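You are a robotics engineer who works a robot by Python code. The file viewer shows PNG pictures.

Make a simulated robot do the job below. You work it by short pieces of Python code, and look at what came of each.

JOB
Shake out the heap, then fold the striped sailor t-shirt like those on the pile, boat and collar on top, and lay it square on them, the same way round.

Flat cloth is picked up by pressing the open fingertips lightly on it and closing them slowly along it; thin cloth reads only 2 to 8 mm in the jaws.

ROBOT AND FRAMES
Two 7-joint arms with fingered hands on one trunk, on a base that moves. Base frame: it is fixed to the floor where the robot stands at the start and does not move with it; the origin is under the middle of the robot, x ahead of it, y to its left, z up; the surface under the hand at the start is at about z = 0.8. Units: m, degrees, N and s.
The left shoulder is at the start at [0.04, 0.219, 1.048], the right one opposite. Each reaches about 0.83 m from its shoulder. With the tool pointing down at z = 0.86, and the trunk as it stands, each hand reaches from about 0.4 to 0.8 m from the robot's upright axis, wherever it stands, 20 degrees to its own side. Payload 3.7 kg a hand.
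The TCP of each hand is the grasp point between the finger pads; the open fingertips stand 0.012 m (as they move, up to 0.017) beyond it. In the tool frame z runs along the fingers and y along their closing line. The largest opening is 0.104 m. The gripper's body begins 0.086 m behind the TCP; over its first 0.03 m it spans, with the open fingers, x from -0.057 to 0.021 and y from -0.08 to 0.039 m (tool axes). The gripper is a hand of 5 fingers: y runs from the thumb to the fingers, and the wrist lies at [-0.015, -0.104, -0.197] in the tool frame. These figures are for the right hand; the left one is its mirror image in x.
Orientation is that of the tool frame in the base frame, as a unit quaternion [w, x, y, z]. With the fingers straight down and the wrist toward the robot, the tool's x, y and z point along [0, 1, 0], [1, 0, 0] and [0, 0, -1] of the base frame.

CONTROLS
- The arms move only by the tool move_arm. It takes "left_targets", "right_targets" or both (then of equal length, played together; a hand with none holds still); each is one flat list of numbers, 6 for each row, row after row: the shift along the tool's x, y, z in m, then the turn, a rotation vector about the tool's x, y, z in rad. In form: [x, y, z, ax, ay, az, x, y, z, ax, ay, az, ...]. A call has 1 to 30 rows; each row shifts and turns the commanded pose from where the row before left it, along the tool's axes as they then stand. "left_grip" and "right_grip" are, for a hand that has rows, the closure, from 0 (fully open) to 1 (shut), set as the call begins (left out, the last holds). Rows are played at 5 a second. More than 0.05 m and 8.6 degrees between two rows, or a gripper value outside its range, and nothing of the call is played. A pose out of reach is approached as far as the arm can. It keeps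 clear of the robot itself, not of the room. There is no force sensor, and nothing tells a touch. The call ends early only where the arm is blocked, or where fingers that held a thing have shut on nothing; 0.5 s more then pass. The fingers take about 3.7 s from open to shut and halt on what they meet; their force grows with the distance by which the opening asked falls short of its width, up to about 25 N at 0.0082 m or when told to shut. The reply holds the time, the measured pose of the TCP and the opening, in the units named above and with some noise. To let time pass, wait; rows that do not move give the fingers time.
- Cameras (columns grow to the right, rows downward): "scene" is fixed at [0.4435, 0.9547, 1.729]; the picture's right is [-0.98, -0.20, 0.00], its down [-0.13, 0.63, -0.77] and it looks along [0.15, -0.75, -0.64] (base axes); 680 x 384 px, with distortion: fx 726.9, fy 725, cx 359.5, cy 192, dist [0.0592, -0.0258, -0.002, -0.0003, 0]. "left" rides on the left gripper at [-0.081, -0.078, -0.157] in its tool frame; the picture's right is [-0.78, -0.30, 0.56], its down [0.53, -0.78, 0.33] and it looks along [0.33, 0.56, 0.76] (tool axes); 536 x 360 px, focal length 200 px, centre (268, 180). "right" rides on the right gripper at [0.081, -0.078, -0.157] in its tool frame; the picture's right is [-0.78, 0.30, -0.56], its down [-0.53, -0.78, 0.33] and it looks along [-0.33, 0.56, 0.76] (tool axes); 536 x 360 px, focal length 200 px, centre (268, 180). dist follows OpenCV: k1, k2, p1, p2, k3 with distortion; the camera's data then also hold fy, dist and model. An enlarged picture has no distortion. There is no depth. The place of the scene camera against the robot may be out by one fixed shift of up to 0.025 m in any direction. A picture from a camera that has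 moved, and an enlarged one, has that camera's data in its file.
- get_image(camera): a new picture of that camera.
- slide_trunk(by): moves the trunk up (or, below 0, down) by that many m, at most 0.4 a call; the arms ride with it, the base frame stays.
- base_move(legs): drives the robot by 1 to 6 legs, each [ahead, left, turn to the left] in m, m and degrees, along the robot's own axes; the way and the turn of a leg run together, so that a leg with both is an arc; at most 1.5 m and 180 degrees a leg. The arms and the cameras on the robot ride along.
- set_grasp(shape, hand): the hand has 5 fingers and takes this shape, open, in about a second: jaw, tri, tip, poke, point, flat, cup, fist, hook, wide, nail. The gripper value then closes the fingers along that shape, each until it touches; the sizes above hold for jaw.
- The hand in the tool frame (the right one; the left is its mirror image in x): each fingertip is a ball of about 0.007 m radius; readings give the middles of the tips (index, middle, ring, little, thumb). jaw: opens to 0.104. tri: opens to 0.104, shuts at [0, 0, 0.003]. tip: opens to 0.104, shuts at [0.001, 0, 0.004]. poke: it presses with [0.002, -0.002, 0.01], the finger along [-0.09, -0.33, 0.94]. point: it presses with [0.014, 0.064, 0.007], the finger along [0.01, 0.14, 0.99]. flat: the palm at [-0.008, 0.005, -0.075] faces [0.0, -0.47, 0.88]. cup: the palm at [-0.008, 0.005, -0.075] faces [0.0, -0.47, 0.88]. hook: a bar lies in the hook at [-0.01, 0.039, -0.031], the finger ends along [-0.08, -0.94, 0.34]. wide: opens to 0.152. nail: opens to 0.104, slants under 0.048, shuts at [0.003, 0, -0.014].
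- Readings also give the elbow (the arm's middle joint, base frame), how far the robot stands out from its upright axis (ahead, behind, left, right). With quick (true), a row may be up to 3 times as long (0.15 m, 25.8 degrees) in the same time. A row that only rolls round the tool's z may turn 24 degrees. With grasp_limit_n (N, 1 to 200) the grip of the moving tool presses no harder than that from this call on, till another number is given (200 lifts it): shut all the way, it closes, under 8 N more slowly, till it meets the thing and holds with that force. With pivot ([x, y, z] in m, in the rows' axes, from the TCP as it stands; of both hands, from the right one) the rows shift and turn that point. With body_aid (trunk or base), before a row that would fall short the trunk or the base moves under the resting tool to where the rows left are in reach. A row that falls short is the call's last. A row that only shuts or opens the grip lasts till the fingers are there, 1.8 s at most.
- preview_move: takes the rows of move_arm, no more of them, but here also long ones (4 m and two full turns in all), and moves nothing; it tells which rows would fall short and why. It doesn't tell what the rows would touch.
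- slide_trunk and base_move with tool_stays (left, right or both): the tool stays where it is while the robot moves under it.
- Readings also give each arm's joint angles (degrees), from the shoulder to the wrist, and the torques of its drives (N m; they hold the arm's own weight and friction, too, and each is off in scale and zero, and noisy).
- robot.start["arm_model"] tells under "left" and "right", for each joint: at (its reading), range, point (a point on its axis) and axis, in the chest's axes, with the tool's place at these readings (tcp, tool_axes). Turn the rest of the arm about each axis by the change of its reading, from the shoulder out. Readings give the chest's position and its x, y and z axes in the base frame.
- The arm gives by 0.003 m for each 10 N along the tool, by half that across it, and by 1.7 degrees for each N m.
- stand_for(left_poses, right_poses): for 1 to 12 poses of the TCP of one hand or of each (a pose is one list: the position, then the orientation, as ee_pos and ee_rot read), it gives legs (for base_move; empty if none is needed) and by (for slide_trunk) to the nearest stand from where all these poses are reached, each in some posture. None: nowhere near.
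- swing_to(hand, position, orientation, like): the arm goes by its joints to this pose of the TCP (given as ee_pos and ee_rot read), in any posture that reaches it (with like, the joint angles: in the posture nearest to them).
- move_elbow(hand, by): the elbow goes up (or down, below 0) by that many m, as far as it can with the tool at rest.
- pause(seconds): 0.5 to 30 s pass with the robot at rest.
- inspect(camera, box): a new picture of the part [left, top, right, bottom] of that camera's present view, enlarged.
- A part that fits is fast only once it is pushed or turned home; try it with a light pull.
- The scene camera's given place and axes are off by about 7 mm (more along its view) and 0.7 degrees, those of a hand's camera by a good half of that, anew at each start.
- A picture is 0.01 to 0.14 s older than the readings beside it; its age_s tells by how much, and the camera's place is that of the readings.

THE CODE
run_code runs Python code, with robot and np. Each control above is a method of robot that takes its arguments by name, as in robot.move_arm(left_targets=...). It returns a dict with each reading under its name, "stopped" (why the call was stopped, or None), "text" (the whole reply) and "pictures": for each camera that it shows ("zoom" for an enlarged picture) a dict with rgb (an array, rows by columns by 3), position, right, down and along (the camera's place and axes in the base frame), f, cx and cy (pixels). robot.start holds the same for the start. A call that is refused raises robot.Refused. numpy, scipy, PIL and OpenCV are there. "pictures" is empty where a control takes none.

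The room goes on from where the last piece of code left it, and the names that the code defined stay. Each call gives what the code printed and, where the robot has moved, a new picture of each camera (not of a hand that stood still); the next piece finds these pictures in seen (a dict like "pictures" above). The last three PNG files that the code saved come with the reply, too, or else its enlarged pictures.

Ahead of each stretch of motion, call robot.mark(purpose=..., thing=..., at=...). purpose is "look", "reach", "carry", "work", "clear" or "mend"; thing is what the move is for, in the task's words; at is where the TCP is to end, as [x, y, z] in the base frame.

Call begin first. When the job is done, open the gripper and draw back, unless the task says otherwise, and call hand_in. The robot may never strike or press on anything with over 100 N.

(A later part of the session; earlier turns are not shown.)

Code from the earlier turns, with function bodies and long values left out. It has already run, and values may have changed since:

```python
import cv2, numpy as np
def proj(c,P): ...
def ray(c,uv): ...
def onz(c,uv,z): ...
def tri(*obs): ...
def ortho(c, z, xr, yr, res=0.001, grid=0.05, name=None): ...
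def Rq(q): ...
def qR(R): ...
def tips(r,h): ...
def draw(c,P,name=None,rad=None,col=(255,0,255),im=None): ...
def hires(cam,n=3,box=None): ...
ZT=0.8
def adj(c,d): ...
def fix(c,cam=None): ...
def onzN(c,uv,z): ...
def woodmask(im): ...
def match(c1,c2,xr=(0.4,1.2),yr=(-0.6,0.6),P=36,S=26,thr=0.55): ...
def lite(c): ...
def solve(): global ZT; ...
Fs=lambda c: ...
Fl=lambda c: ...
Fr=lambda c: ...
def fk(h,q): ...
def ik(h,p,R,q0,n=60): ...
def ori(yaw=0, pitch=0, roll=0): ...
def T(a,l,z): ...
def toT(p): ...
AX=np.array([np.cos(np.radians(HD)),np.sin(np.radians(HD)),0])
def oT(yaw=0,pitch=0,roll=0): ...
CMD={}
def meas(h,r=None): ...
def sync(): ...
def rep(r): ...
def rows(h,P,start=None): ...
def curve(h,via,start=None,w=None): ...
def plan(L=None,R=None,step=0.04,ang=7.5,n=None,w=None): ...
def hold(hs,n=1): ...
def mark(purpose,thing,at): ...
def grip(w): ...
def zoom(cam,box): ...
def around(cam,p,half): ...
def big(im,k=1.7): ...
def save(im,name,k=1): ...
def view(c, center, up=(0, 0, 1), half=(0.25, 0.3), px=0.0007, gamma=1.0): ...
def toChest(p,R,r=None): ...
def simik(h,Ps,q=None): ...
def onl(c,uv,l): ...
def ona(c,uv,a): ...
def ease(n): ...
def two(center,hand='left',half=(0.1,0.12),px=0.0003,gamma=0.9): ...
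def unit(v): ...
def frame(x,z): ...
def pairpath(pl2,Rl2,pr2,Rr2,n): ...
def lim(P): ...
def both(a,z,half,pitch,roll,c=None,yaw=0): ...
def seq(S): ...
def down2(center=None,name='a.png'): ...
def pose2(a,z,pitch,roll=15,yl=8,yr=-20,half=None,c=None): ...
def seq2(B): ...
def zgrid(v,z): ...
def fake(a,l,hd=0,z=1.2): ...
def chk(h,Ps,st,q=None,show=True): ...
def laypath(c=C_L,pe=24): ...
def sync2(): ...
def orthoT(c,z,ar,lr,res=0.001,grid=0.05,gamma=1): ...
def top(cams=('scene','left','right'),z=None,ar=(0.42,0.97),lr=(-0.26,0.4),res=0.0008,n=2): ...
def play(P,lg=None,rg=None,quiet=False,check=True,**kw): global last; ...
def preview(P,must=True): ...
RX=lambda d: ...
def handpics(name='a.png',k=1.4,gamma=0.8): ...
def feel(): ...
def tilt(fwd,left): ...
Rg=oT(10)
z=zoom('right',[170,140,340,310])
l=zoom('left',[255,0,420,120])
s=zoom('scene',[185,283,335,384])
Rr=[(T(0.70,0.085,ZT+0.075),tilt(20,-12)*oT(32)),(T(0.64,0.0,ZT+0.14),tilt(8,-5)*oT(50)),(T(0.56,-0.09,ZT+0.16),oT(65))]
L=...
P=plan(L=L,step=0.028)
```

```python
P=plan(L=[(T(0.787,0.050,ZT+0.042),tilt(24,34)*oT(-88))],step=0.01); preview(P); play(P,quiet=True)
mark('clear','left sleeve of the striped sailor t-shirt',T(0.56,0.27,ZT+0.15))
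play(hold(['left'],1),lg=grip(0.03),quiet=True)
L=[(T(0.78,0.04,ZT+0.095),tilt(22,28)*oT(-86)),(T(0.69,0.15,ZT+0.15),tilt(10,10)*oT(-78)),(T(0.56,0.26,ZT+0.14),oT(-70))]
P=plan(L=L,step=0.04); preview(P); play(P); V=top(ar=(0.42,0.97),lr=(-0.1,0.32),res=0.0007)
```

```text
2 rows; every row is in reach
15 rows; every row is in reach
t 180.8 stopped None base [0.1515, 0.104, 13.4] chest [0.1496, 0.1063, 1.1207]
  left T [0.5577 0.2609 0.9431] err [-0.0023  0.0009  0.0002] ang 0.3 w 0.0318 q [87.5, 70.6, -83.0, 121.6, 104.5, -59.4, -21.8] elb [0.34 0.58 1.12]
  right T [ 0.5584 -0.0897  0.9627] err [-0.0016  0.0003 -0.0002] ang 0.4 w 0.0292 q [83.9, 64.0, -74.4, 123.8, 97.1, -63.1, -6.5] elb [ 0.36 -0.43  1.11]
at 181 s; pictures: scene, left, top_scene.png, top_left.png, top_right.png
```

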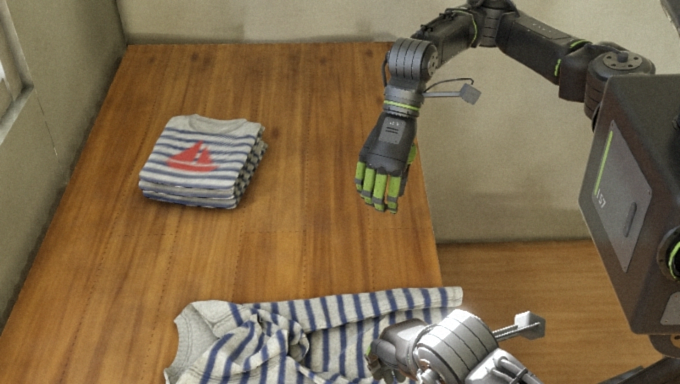

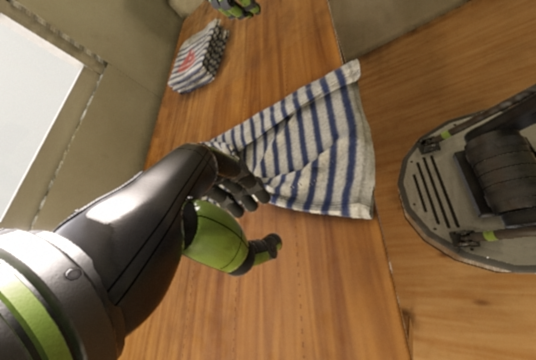

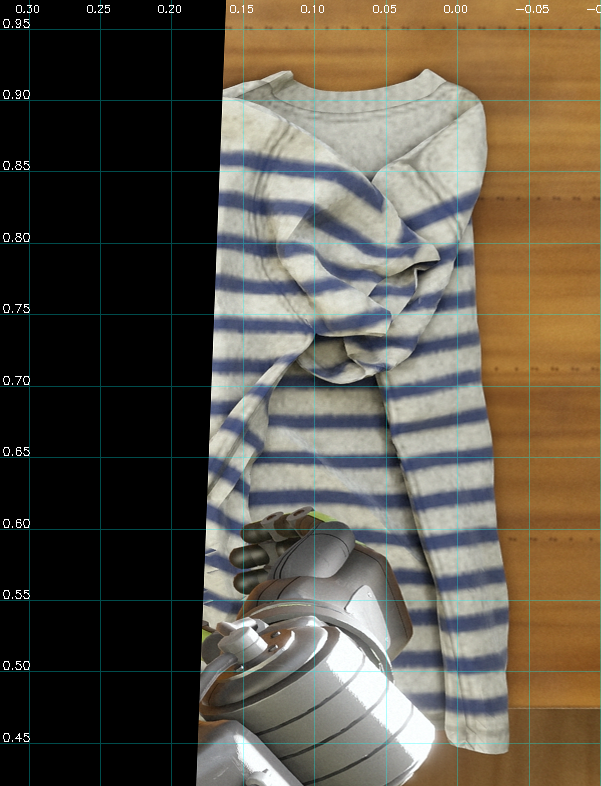

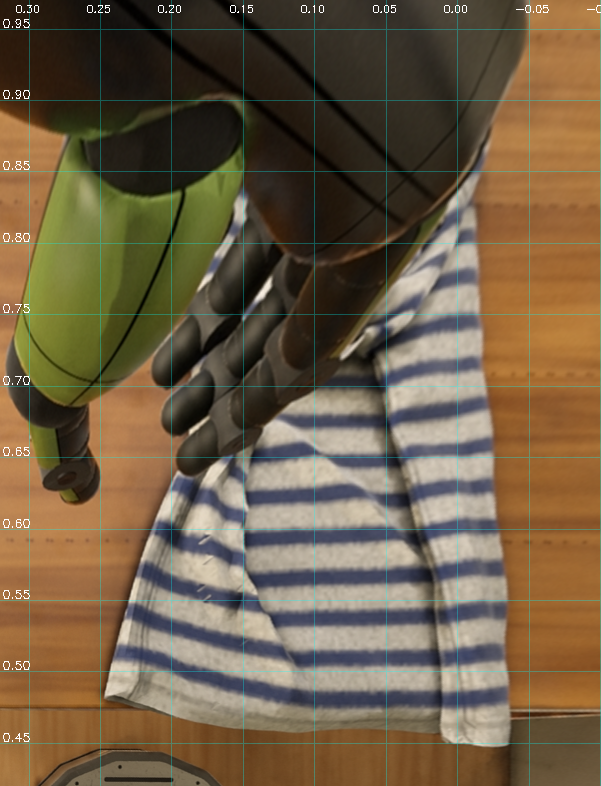

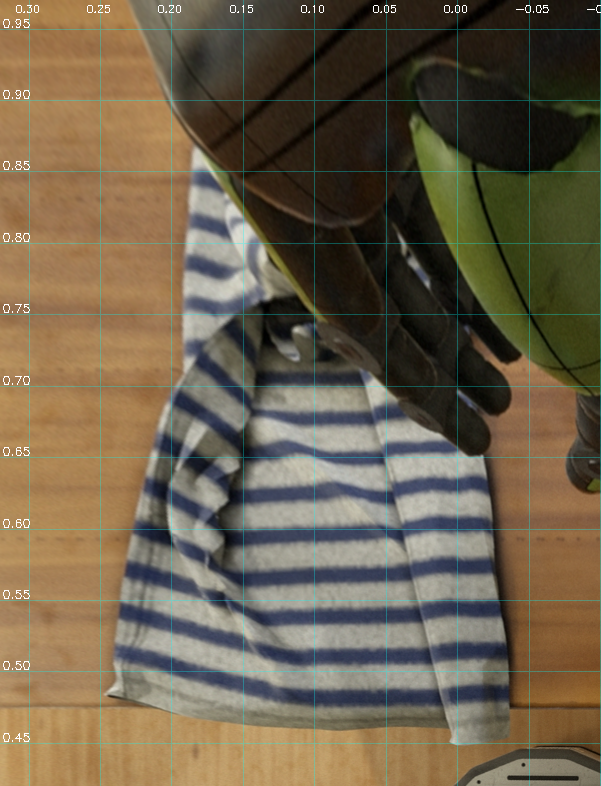

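```python
Rg=oT(-82); G=T(0.510,0.229,ZT+0.0125)
P=plan(L=[(G+[0,0,0.035],Rg),(G,Rg)],step=0.028); preview(P)
Lf=[(T(0.497,0.233,ZT+0.035),Rg),(T(0.487,0.205,ZT+0.068),tilt(-4,5)*oT(-85)),(T(0.483,0.158,ZT+0.08),tilt(-8,14)*oT(-88)),(T(0.482,0.118,ZT+0.058),tilt(-10,24)*oT(-90)),(T(0.482,0.10,ZT+0.034),tilt(-10,30)*oT(-90))]
preview(plan(L=[(G,Rg)]+Lf,step=0.03),must=False)
mark('reach','left hem corner of the striped sailor t-shirt',G)
play(P,lg=grip(0.032)); feel()
z=zoom('left',[190,130,400,320]); save(z['rgb'],'a.png',1.8)
```

```text
7 rows; every row is in reach
18 rows; every row is in reach
t 183.3 stopped None base [0.1514, 0.104, 13.4] chest [0.1495, 0.1063, 1.1209]
  left T [0.5076 0.2297 0.8155] err [-0.0024  0.0007  0.0001] ang 0.2 w 0.0337 q [73.2, 67.5, -93.7, 124.9, 92.0, -44.7, -31.4] elb [0.35 0.57 1.08]
  right T [ 0.5583 -0.0897  0.9628] err [-0.0017  0.0003 -0.0001] ang 0.4 w 0.0292 q [83.8, 64.0, -74.5, 123.8, 97.1, -63.0, -6.5] elb [ 0.36 -0.43  1.11]
left tips [[-0.006, 0.023, 0.0033], [0.0107, 0.0228, 0.0041], [0.0274, 0.0227, -0.0004], [0.0424, 0.026, -0.0115], [0.0, -0.0243, 0.0012]] 
   tipz [0.0023 0.0015 0.006  0.0172 0.0044] tq [9.08, 1.73, 5.65, 0.81, 0.49, 0.68, 0.05]
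right tips [[0.0063, 0.0206, 0.0039], [-0.0106, 0.0207, 0.0039], [-0.0271, 0.0223, -0.0005], [-0.0429, 0.0226, -0.0117], [0.0, -0.0228, 0.0027]] 
   tipz [0.1489 0.149  0.1534 0.1647 0.1502] tq [9.49, 1.12, 3.5, -0.6, 0.05, 0.52, 0.0]
at 183 s; pictures: scene, left, a.png
```

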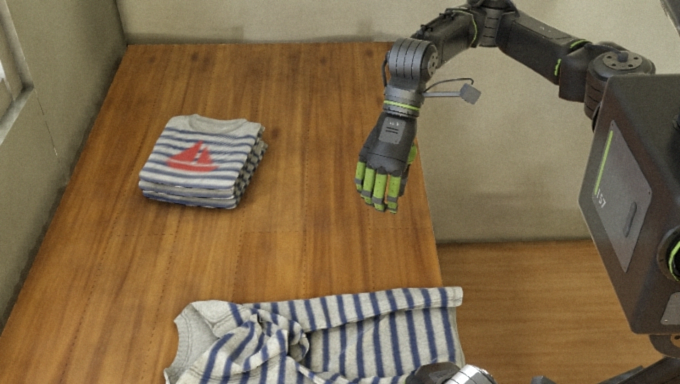

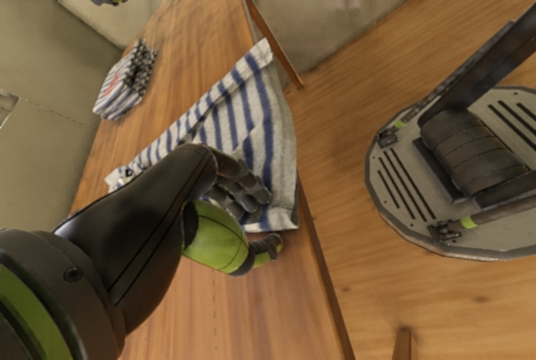

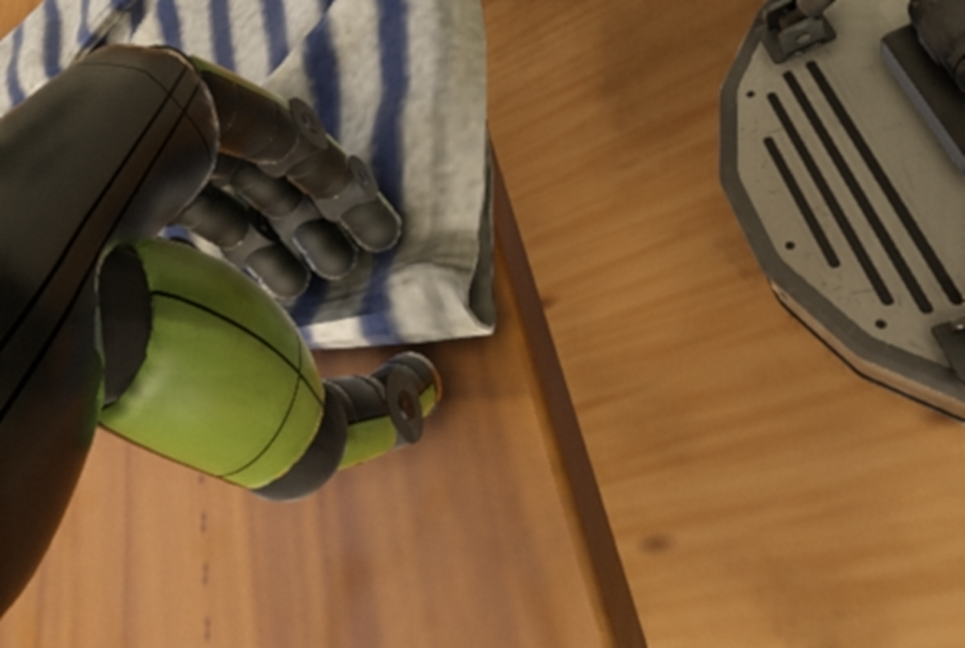

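```python
yv=Rg.apply([0,1,0])
play({'left':[(G+yv*0.001*min(i+1,6)-[0,0,0.001],Rg) for i in range(7)]},lg=1)
z=zoom('left',[190,130,400,320]); save(z['rgb'],'a.png',1.8)
Lf=[(T(0.497,0.226,ZT+0.035),Rg),(T(0.487,0.20,ZT+0.066),tilt(-4,5)*oT(-85)),(T(0.483,0.158,ZT+0.076),tilt(-8,14)*oT(-88)),(T(0.482,0.122,ZT+0.056),tilt(-10,24)*oT(-90)),(T(0.482,0.108,ZT+0.036),tilt(-10,30)*oT(-90))]
P=plan(L=Lf,step=0.02); preview(P)
mark('work','fold the left side of the striped sailor t-shirt',Lf[-1][0])
play(P); V=top(('left','right'),ar=(0.42,0.97),lr=(-0.1,0.32),res=0.0007)
```

```text
t 185.3 stopped None base [0.1514, 0.104, 13.4] chest [0.1495, 0.1062, 1.1209]
  left T [0.5092 0.2236 0.8158] err [-0.0017  0.0006  0.0014] ang 0.2 w 0.0 q [73.2, 66.3, -93.6, 124.8, 91.1, -44.7, -30.0] elb [0.35 0.57 1.08]
  right T [ 0.5582 -0.0899  0.9628] err [-0.0018  0.0001 -0.0001] ang 0.4 w 0.0292 q [83.8, 64.0, -74.5, 123.8, 97.1, -63.0, -6.5] elb [ 0.36 -0.43  1.11]
14 rows; every row is in reach
t 188.7 stopped None base [0.1514, 0.104, 13.4] chest [0.15, 0.1058, 1.1205]
  left T [0.4798 0.1078 0.8396] err [-0.0022 -0.0002  0.0007] ang 0.2 w 0.0 q [87.7, 22.9, -99.6, 111.9, 93.4, -74.0, 1.3] elb [0.51 0.39 1.1 ]
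  right T [ 0.5585 -0.0903  0.9626] err [-0.0015 -0.0003 -0.0003] ang 0.3 w 0.0292 q [83.9, 64.0, -74.4, 123.8, 97.1, -63.1, -6.4] elb [ 0.36 -0.43  1.11]
at 189 s; pictures: scene, left, a.png, top_left.png, top_right.png
```

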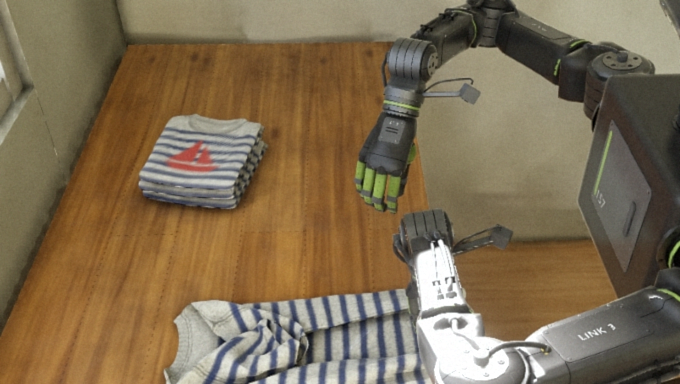

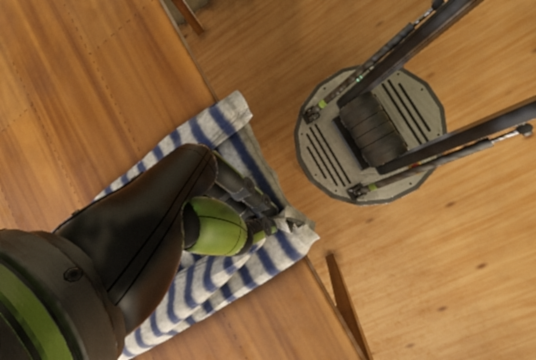

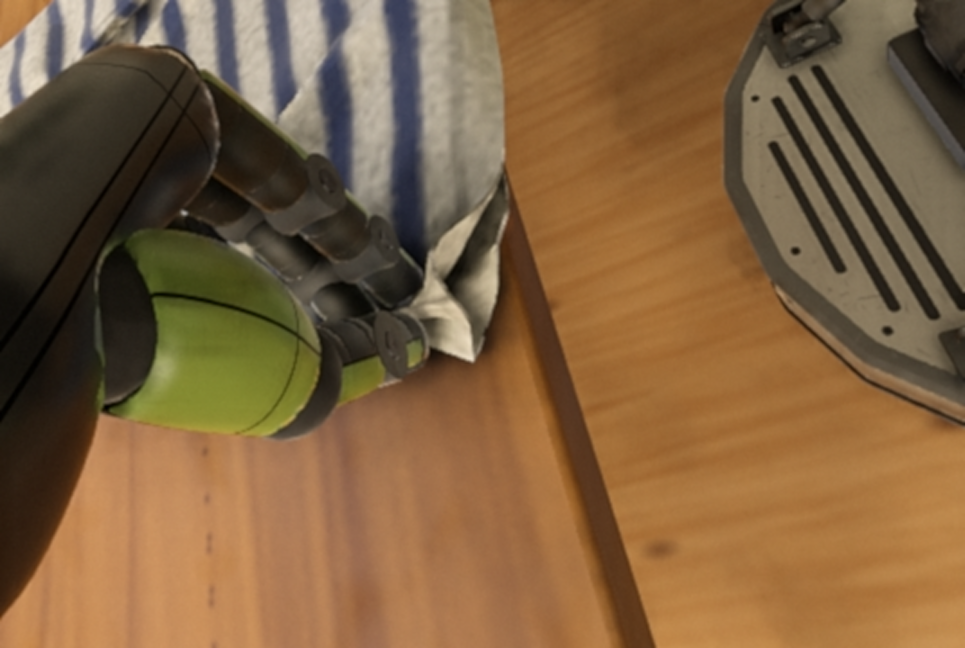

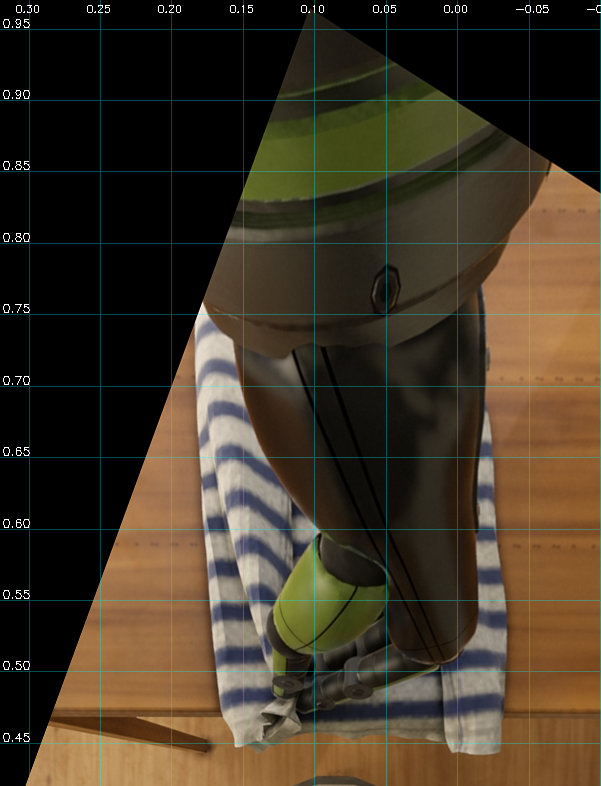

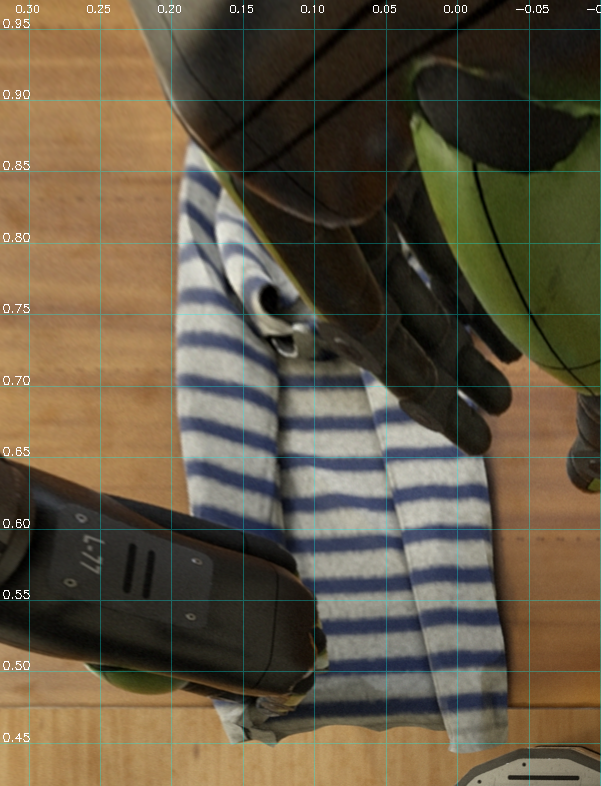

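```python
P=plan(L=[(T(0.483,0.100,ZT+0.028),tilt(-10,34)*oT(-90))],step=0.008); preview(P); play(P,quiet=True)
mark('clear','left side of the striped sailor t-shirt',T(0.5,0.1,ZT+0.1))
play(hold(['left'],1),lg=grip(0.028),quiet=True)
L=[(T(0.492,0.088,ZT+0.075),tilt(-8,28)*oT(-88)),(T(0.60,0.16,ZT+0.17),tilt(-3,8)*oT(-65)),(T(0.74,0.20,ZT+0.16),oT(-40))]
Rr=[(T(0.565,-0.095,ZT+0.16),oT(64)),(T(0.64,-0.08,ZT+0.17),oT(52)),(T(0.74,-0.04,ZT+0.16),oT(40))]
P=plan(L=L,R=Rr,w=[0.6,1.8,1.6],step=0.04); preview(P)
mark('reach','shoulders of the striped sailor t-shirt',T(0.88,0.16,ZT+0.015))
play(P); V=top(ar=(0.42,0.97),lr=(-0.1,0.32),res=0.0007)
```

```text
2 rows; every row is in reach
13 rows; every row is in reach
t 194.5 stopped None base [0.1514, 0.104, 13.4] chest [0.1504, 0.1066, 1.12]
  left T [0.7377 0.1999 0.9629] err [-0.0023 -0.0001 -0.    ] ang 0.3 w 0.0292 q [92.6, 42.4, -86.3, 91.0, 85.5, -59.0, 10.4] elb [0.46 0.48 1.13]
  right T [ 0.7386 -0.0391  0.9622] err [-0.0014  0.0009 -0.0007] ang 0.5 w 0.0292 q [88.3, 37.6, -80.1, 89.4, 81.1, -62.8, 12.1] elb [ 0.47 -0.33  1.12]
at 195 s; pictures: scene, right, left, top_scene.png, top_left.png, top_right.png
```

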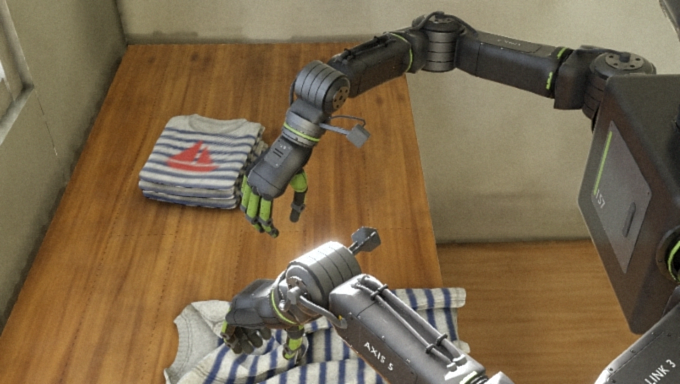

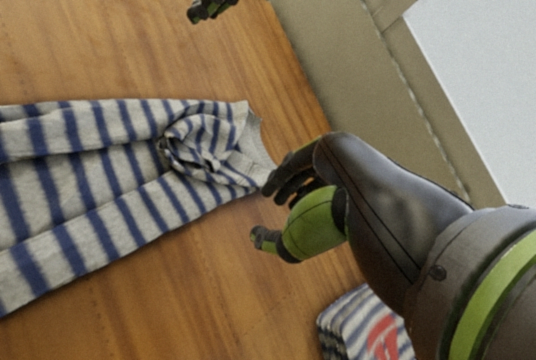

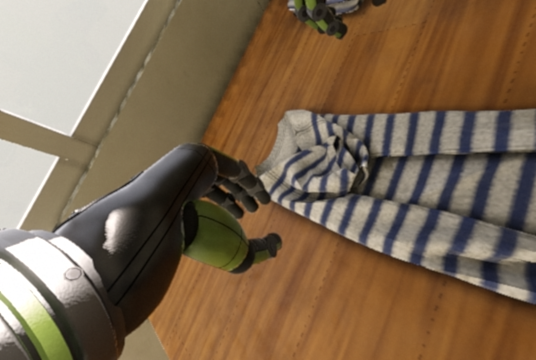

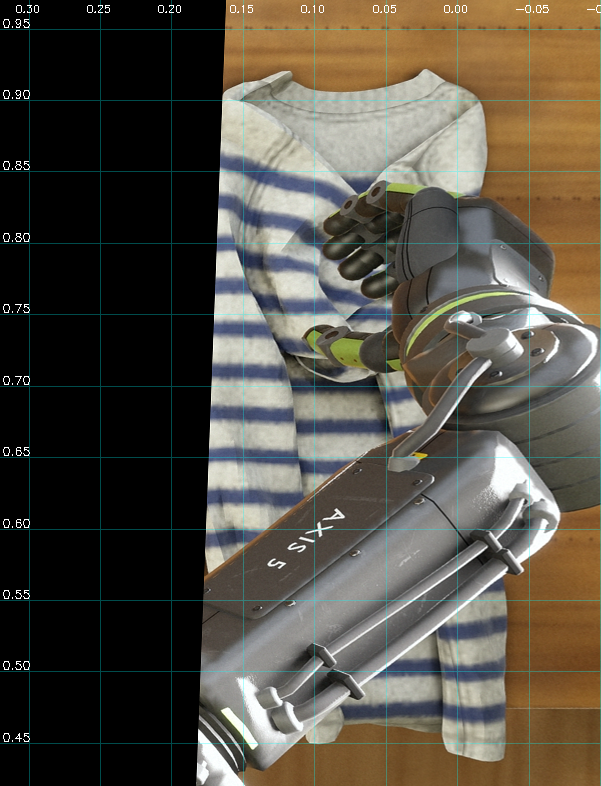

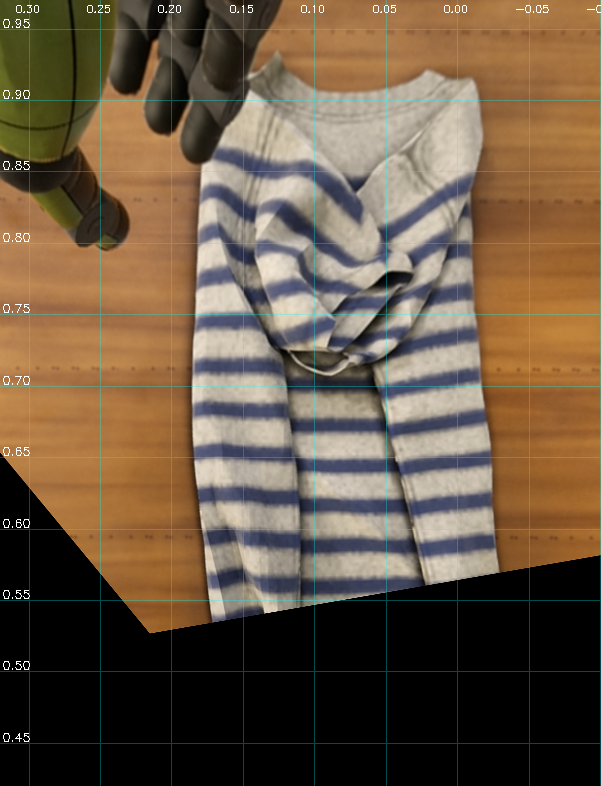

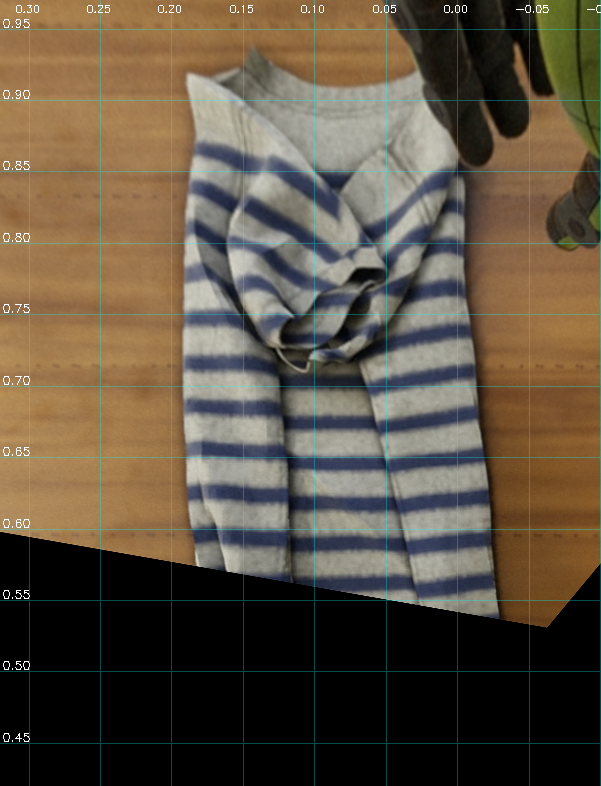

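```python
def triO(*obs,z=None):
    z=z or ZT+0.005
    p,e=tri(*[(V[c],proj(V[c],T(a,l,z))[0]) for c,a,l in obs]); return (toT(p)-[0,0,ZT]).round(4),e
ims=[orthoT(V[c],ZT+0.005,(0.82,0.95),(-0.05,0.22),0.0003) for c in('scene','left','right')]
save(np.vstack(ims),'a.png')
s=zoom('scene',[380,270,490,384]); save(s['rgb'],'b.png',1.5)
print('L corner',triO(('scene',0.903,0.166),('right',0.918,0.188)))
print('R corner',triO(('scene',0.898,-0.018),('left',0.914,-0.012)))
print('sleeve tip',triO(('left',0.78,0.032),('right',0.782,0.051)), triO(('left',0.728,0.088),('right',0.729,0.12)))
```

```text
L corner (array([0.9002, 0.1764, 0.0214]), [0.0018, 0.0018])
R corner (array([0.8918, 0.0031, 0.0285]), [0.0003, 0.0003])
sleeve tip (array([0.7683, 0.0442, 0.0303]), [0.0009, 0.0009]) (array([0.7152, 0.1003, 0.045 ]), [0.0005, 0.0005])
at 195 s; pictures: a.png, b.png
```

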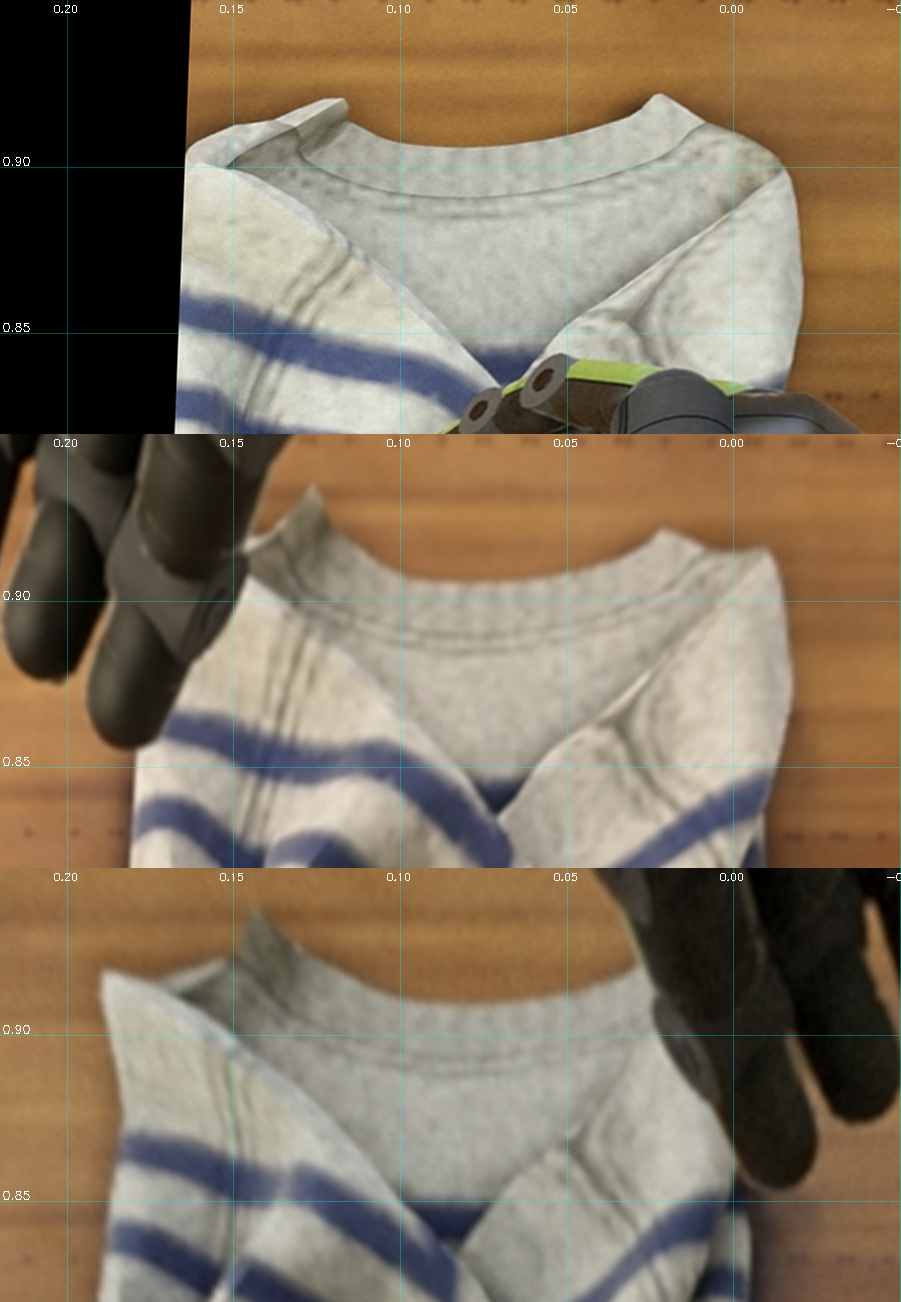

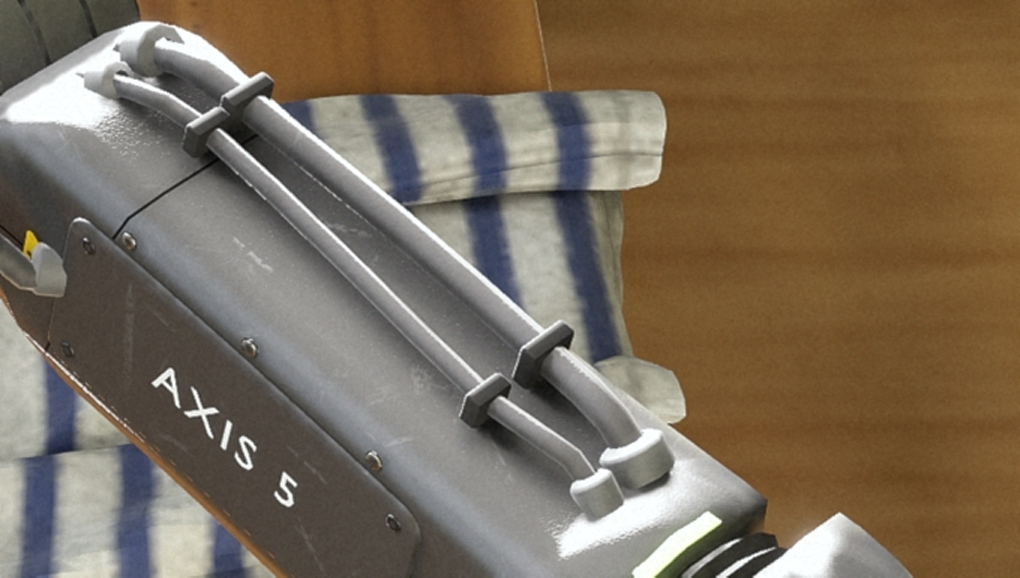

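```python
RL_,RR_=oT(-8,0,-15),oT(8,0,15)
GL=T(0.896,0.163,ZT+0.017); GR=T(0.895,0.007,ZT+0.017)
P=plan(L=[(GL+T(-0.015,0.004,0.06),oT(-14,2,-13)),(GL+[0,0,0.025],RL_),(GL,RL_)],R=[(GR+T(-0.015,-0.004,0.06),oT(14,2,13)),(GR+[0,0,0.025],RR_),(GR,RR_)],w=[3,1,1],step=0.035); preview(P)
mark('reach','shoulders of the striped sailor t-shirt',GL)
play(P,lg=grip(0.04),rg=grip(0.04)); feel(); handpics()
s=zoom('scene',[140,270,290,384]); save(s['rgb'],'b.png',1.5)
```

```text
12 rows; every row is in reach
t 197.4 stopped None base [0.1514, 0.104, 13.4] chest [0.1504, 0.1066, 1.1203]
  left T [0.8936 0.163  0.8206] err [-0.0024  0.      0.0007] ang 0.2 w 0.04 q [77.4, 10.3, -83.0, 30.0, 86.2, -42.6, 13.7] elb [0.52 0.32 1.05]
  right T [0.8944 0.0078 0.8208] err [-0.0006  0.0008  0.0009] ang 0.5 w 0.0403 q [76.7, 2.8, -76.7, 22.8, 80.2, -43.5, 12.4] elb [ 0.52 -0.15  1.05]
left tips [[-0.005, 0.028, 0.0037], [0.0103, 0.0264, 0.0027], [0.0285, 0.0276, 0.0003], [0.0438, 0.0296, -0.0124], [0.0, -0.028, 0.0032]] 
   tipz [0.0083 0.0054 0.003  0.0113 0.0076] tq [19.47, -0.47, 3.72, 0.6, 0.28, 0.77, 0.13]
right tips [[0.0064, 0.0267, 0.0031], [-0.0116, 0.0261, 0.004], [-0.0268, 0.027, -0.0002], [-0.0429, 0.0292, -0.0121], [0.0003, -0.028, 0.0021]] 
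   tipz [0.0095 0.0041 0.0043 0.0118 0.0089] tq [15.63, -0.98, 0.5, 1.64, -0.03, 0.35, -0.01]
at 197 s; pictures: scene, right, left, a.png, b.png
```

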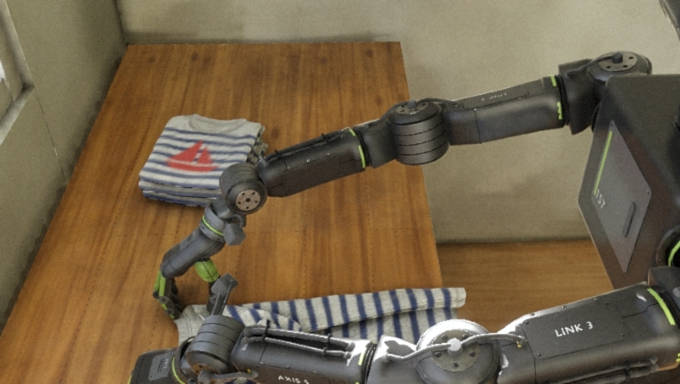

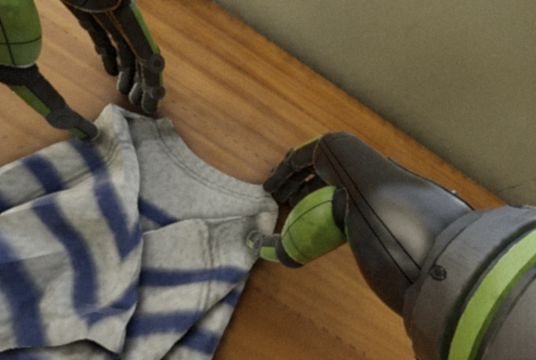

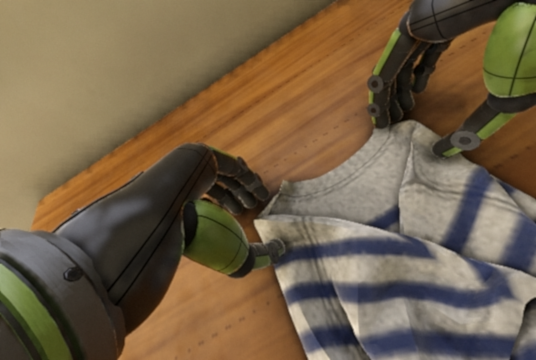

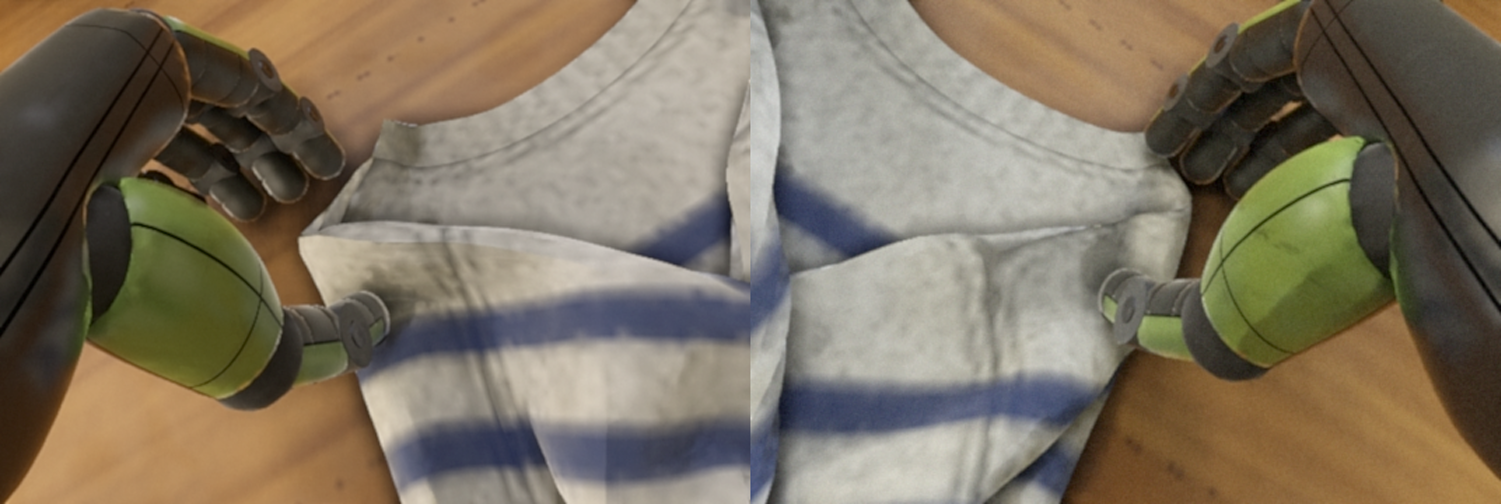

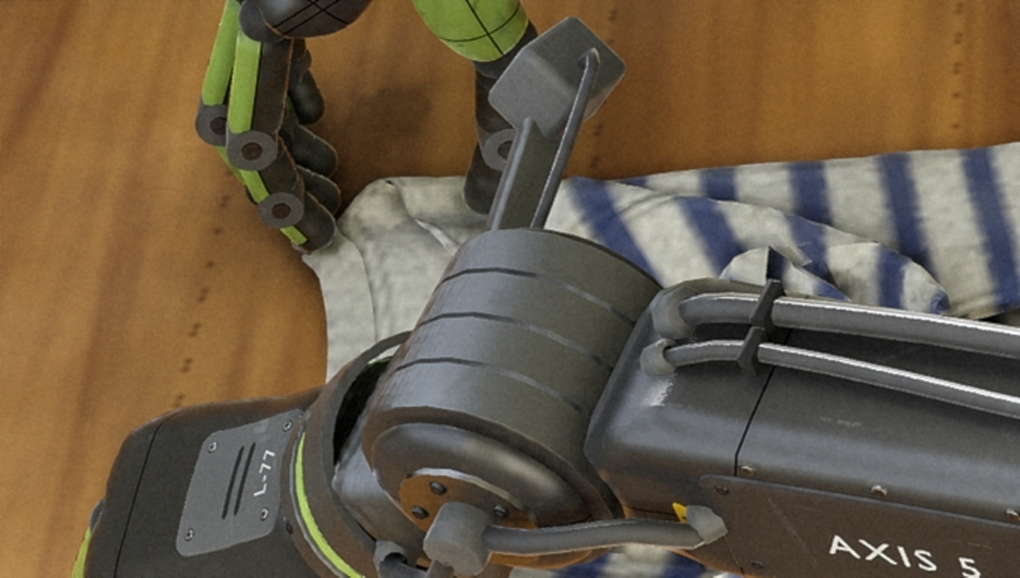

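```python
P={h:[(CMD[h][0]-AX*0.001*min(i+1,7),CMD[h][1]) for i in range(9)] for h in('left','right')}
play(P,lg=1,rg=1); handpics('a.png')
def pr(a,h,pitch,c,half=0.078,yaw=8,roll=15,da=0):
    return (T(a+da,c+half,ZT+h),oT(-yaw,pitch,-roll)),(T(a-da,c-half,ZT+h),oT(yaw,pitch,roll))
B=[pr(0.865,0.06,10,0.085),pr(0.82,0.11,22,0.084),pr(0.765,0.145,32,0.082)]
P=plan(L=[b[0] for b in B],R=[b[1] for b in B],w=[1,1.3,1.3],step=0.025); preview(P)
mark('work','fold the striped sailor t-shirt in half',T(0.45,0.065,ZT+0.035))
play(P); handpics('b.png')
s=zoom('scene',[170,200,400,384]); save(s['rgb'],'c.png',1.7)
```

```text
t 199.7 stopped None base [0.1515, 0.104, 13.4] chest [0.1506, 0.1067, 1.1203]
  left T [0.8861 0.1631 0.821 ] err [-0.0029  0.0001  0.0011] ang 0.2 w 0.0 q [77.4, 13.2, -84.4, 36.2, 83.9, -42.4, 18.6] elb [0.52 0.34 1.05]
  right T [0.8869 0.0074 0.8212] err [-0.0011  0.0004  0.0013] ang 0.6 w 0.0 q [76.2, 6.8, -78.4, 31.2, 77.4, -43.8, 18.8] elb [ 0.52 -0.17  1.05]
10 rows; every row is in reach
t 202.6 stopped None base [0.1514, 0.104, 13.4] chest [0.1502, 0.1065, 1.1201]
  left T [0.7622 0.1608 0.9489] err [-0.0028  0.0008  0.001 ] ang 0.3 w 0.0 q [76.6, 44.4, -86.0, 111.9, 13.0, -56.0, 93.2] elb [0.45 0.49 1.07]
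  right T [0.7637 0.0041 0.9476] err [-0.0013  0.0001 -0.0003] ang 0.2 w 0.0 q [71.9, 38.3, -80.5, 109.7, 11.6, -59.4, 89.5] elb [ 0.46 -0.33  1.04]
at 203 s; pictures: scene, right, left, a.png, b.png, c.png
```

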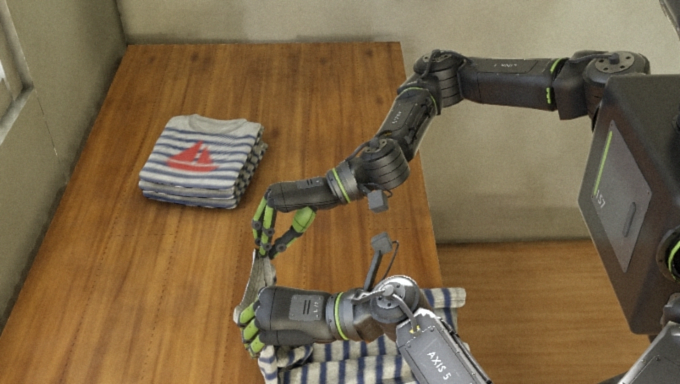

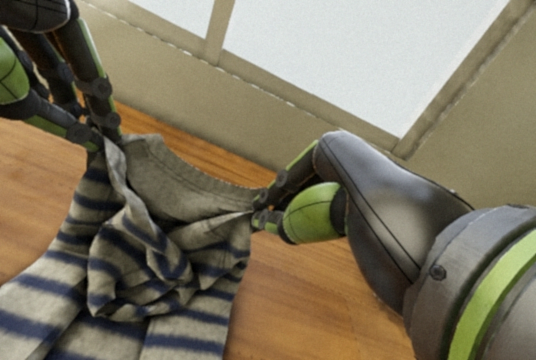

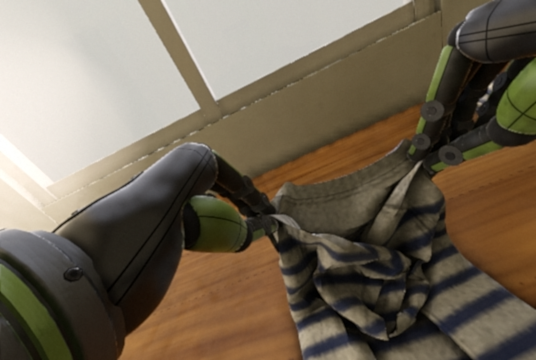

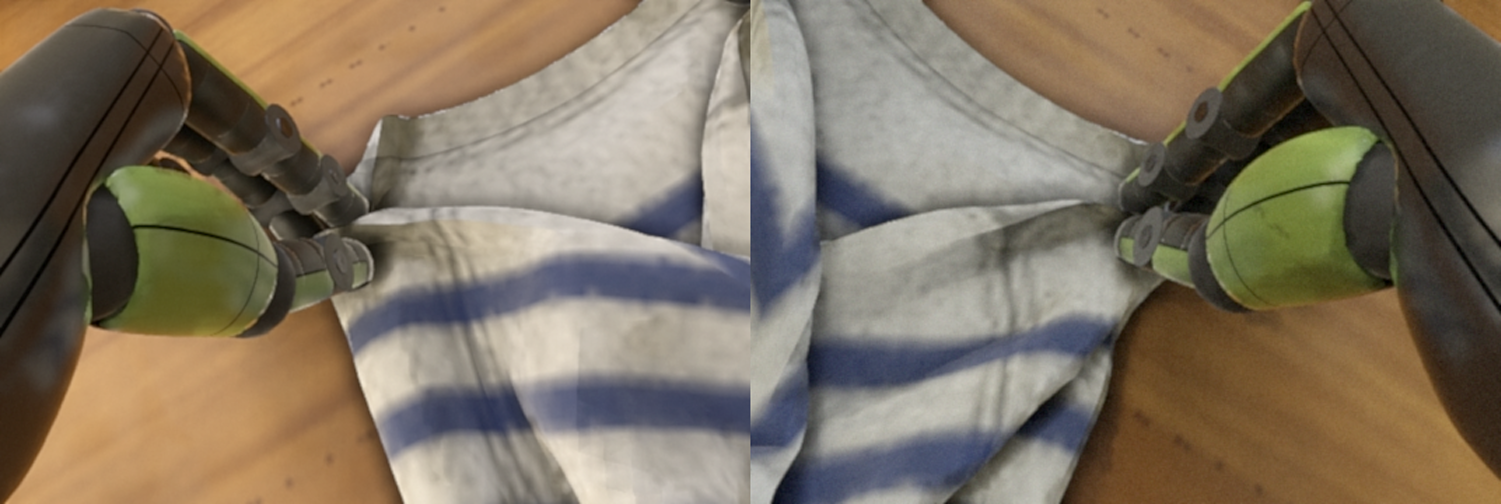

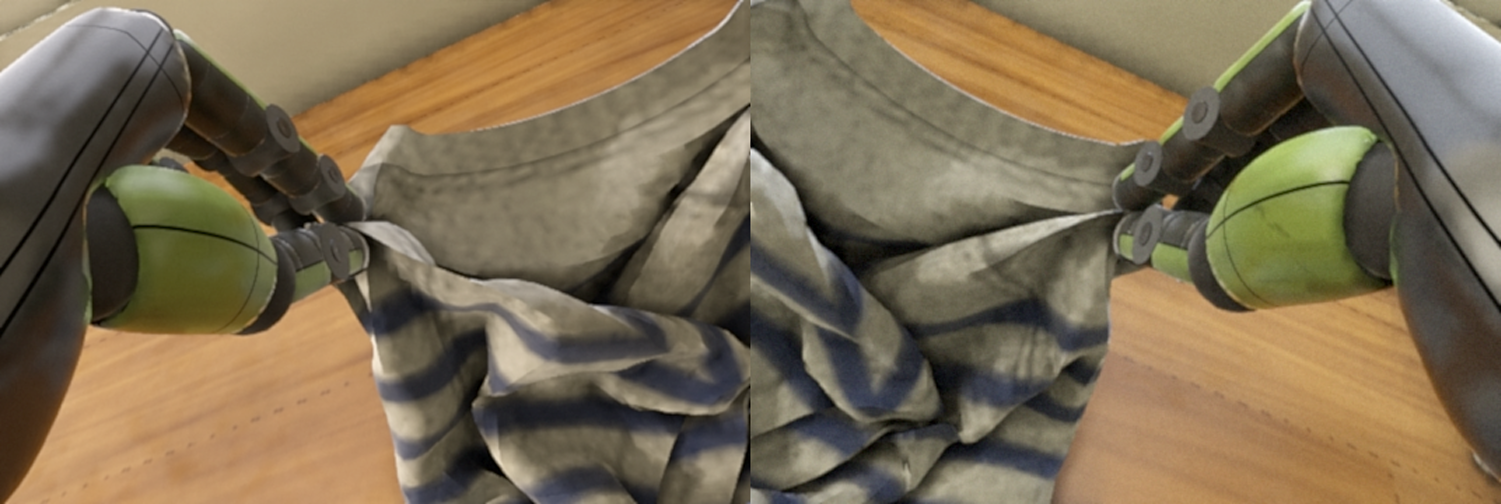

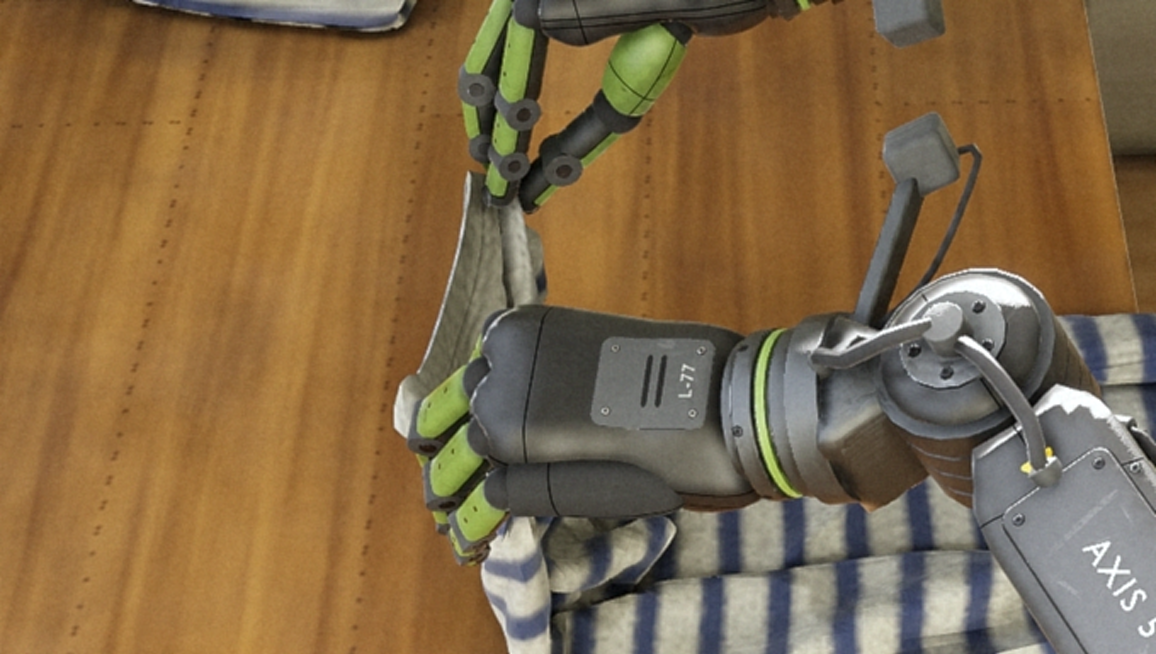

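```python
keep={h:CMD[h] for h in CMD}
last=robot.base_move(legs=[[-0.16,0,0]],tool_stays='both'); print(last['stopped']); rep(last); sync2(); print(toT(np.array(last['chest position'])))
B=[pr(0.69,0.195,42,0.078,yaw=10,roll=12),pr(0.59,0.16,52,0.072,yaw=12,roll=8),pr(0.51,0.095,58,0.067,yaw=14,roll=4),pr(0.47,0.06,62,0.065,yaw=15,roll=0)]
P=plan(L=[b[0] for b in B],R=[b[1] for b in B],w=[0.9,1.05,1.05,0.6],step=0.028); preview(P)
play(P); handpics('b.png')
s=zoom('scene',[270,230,500,384]); save(s['rgb'],'c.png',1.7)
```

```text
None
t 208.7 stopped None base [-0.0054, 0.0712, 13.6] chest [-0.0071, 0.0695, 1.1208]
  left T [0.7601 0.1606 0.9484] err [-0.0049  0.0006  0.0005] ang 0.3 w 0.0 q [82.2, 25.9, -89.1, 66.6, 26.6, -30.7, 79.9] elb [0.34 0.41 1.08]
  right T [0.7611 0.0044 0.9476] err [-0.0039  0.0004 -0.0003] ang 0.2 w 0.0 q [79.2, 21.1, -83.3, 63.8, 25.2, -33.0, 75.9] elb [ 0.34 -0.25  1.07]
[0.0094 0.0692 1.1208]
17 rows; every row is in reach
t 213.2 stopped None base [-0.0052, 0.0712, 13.6] chest [-0.008, 0.0693, 1.1202]
  left T [0.4694 0.1432 0.8628] err [-0.0006  0.0002 -0.0001] ang 0.3 w 0.0 q [44.4, 44.1, -96.3, 120.5, -62.6, -72.9, 107.0] elb [0.22 0.49 0.94]
  right T [ 0.4691 -0.0132  0.8631] err [-0.0009 -0.0002  0.0002] ang 0.2 w 0.0 q [40.1, 45.5, -91.0, 120.4, -64.6, -68.3, 106.7] elb [ 0.2  -0.36  0.94]
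at 213 s; pictures: scene, right, left, b.png, c.png
```

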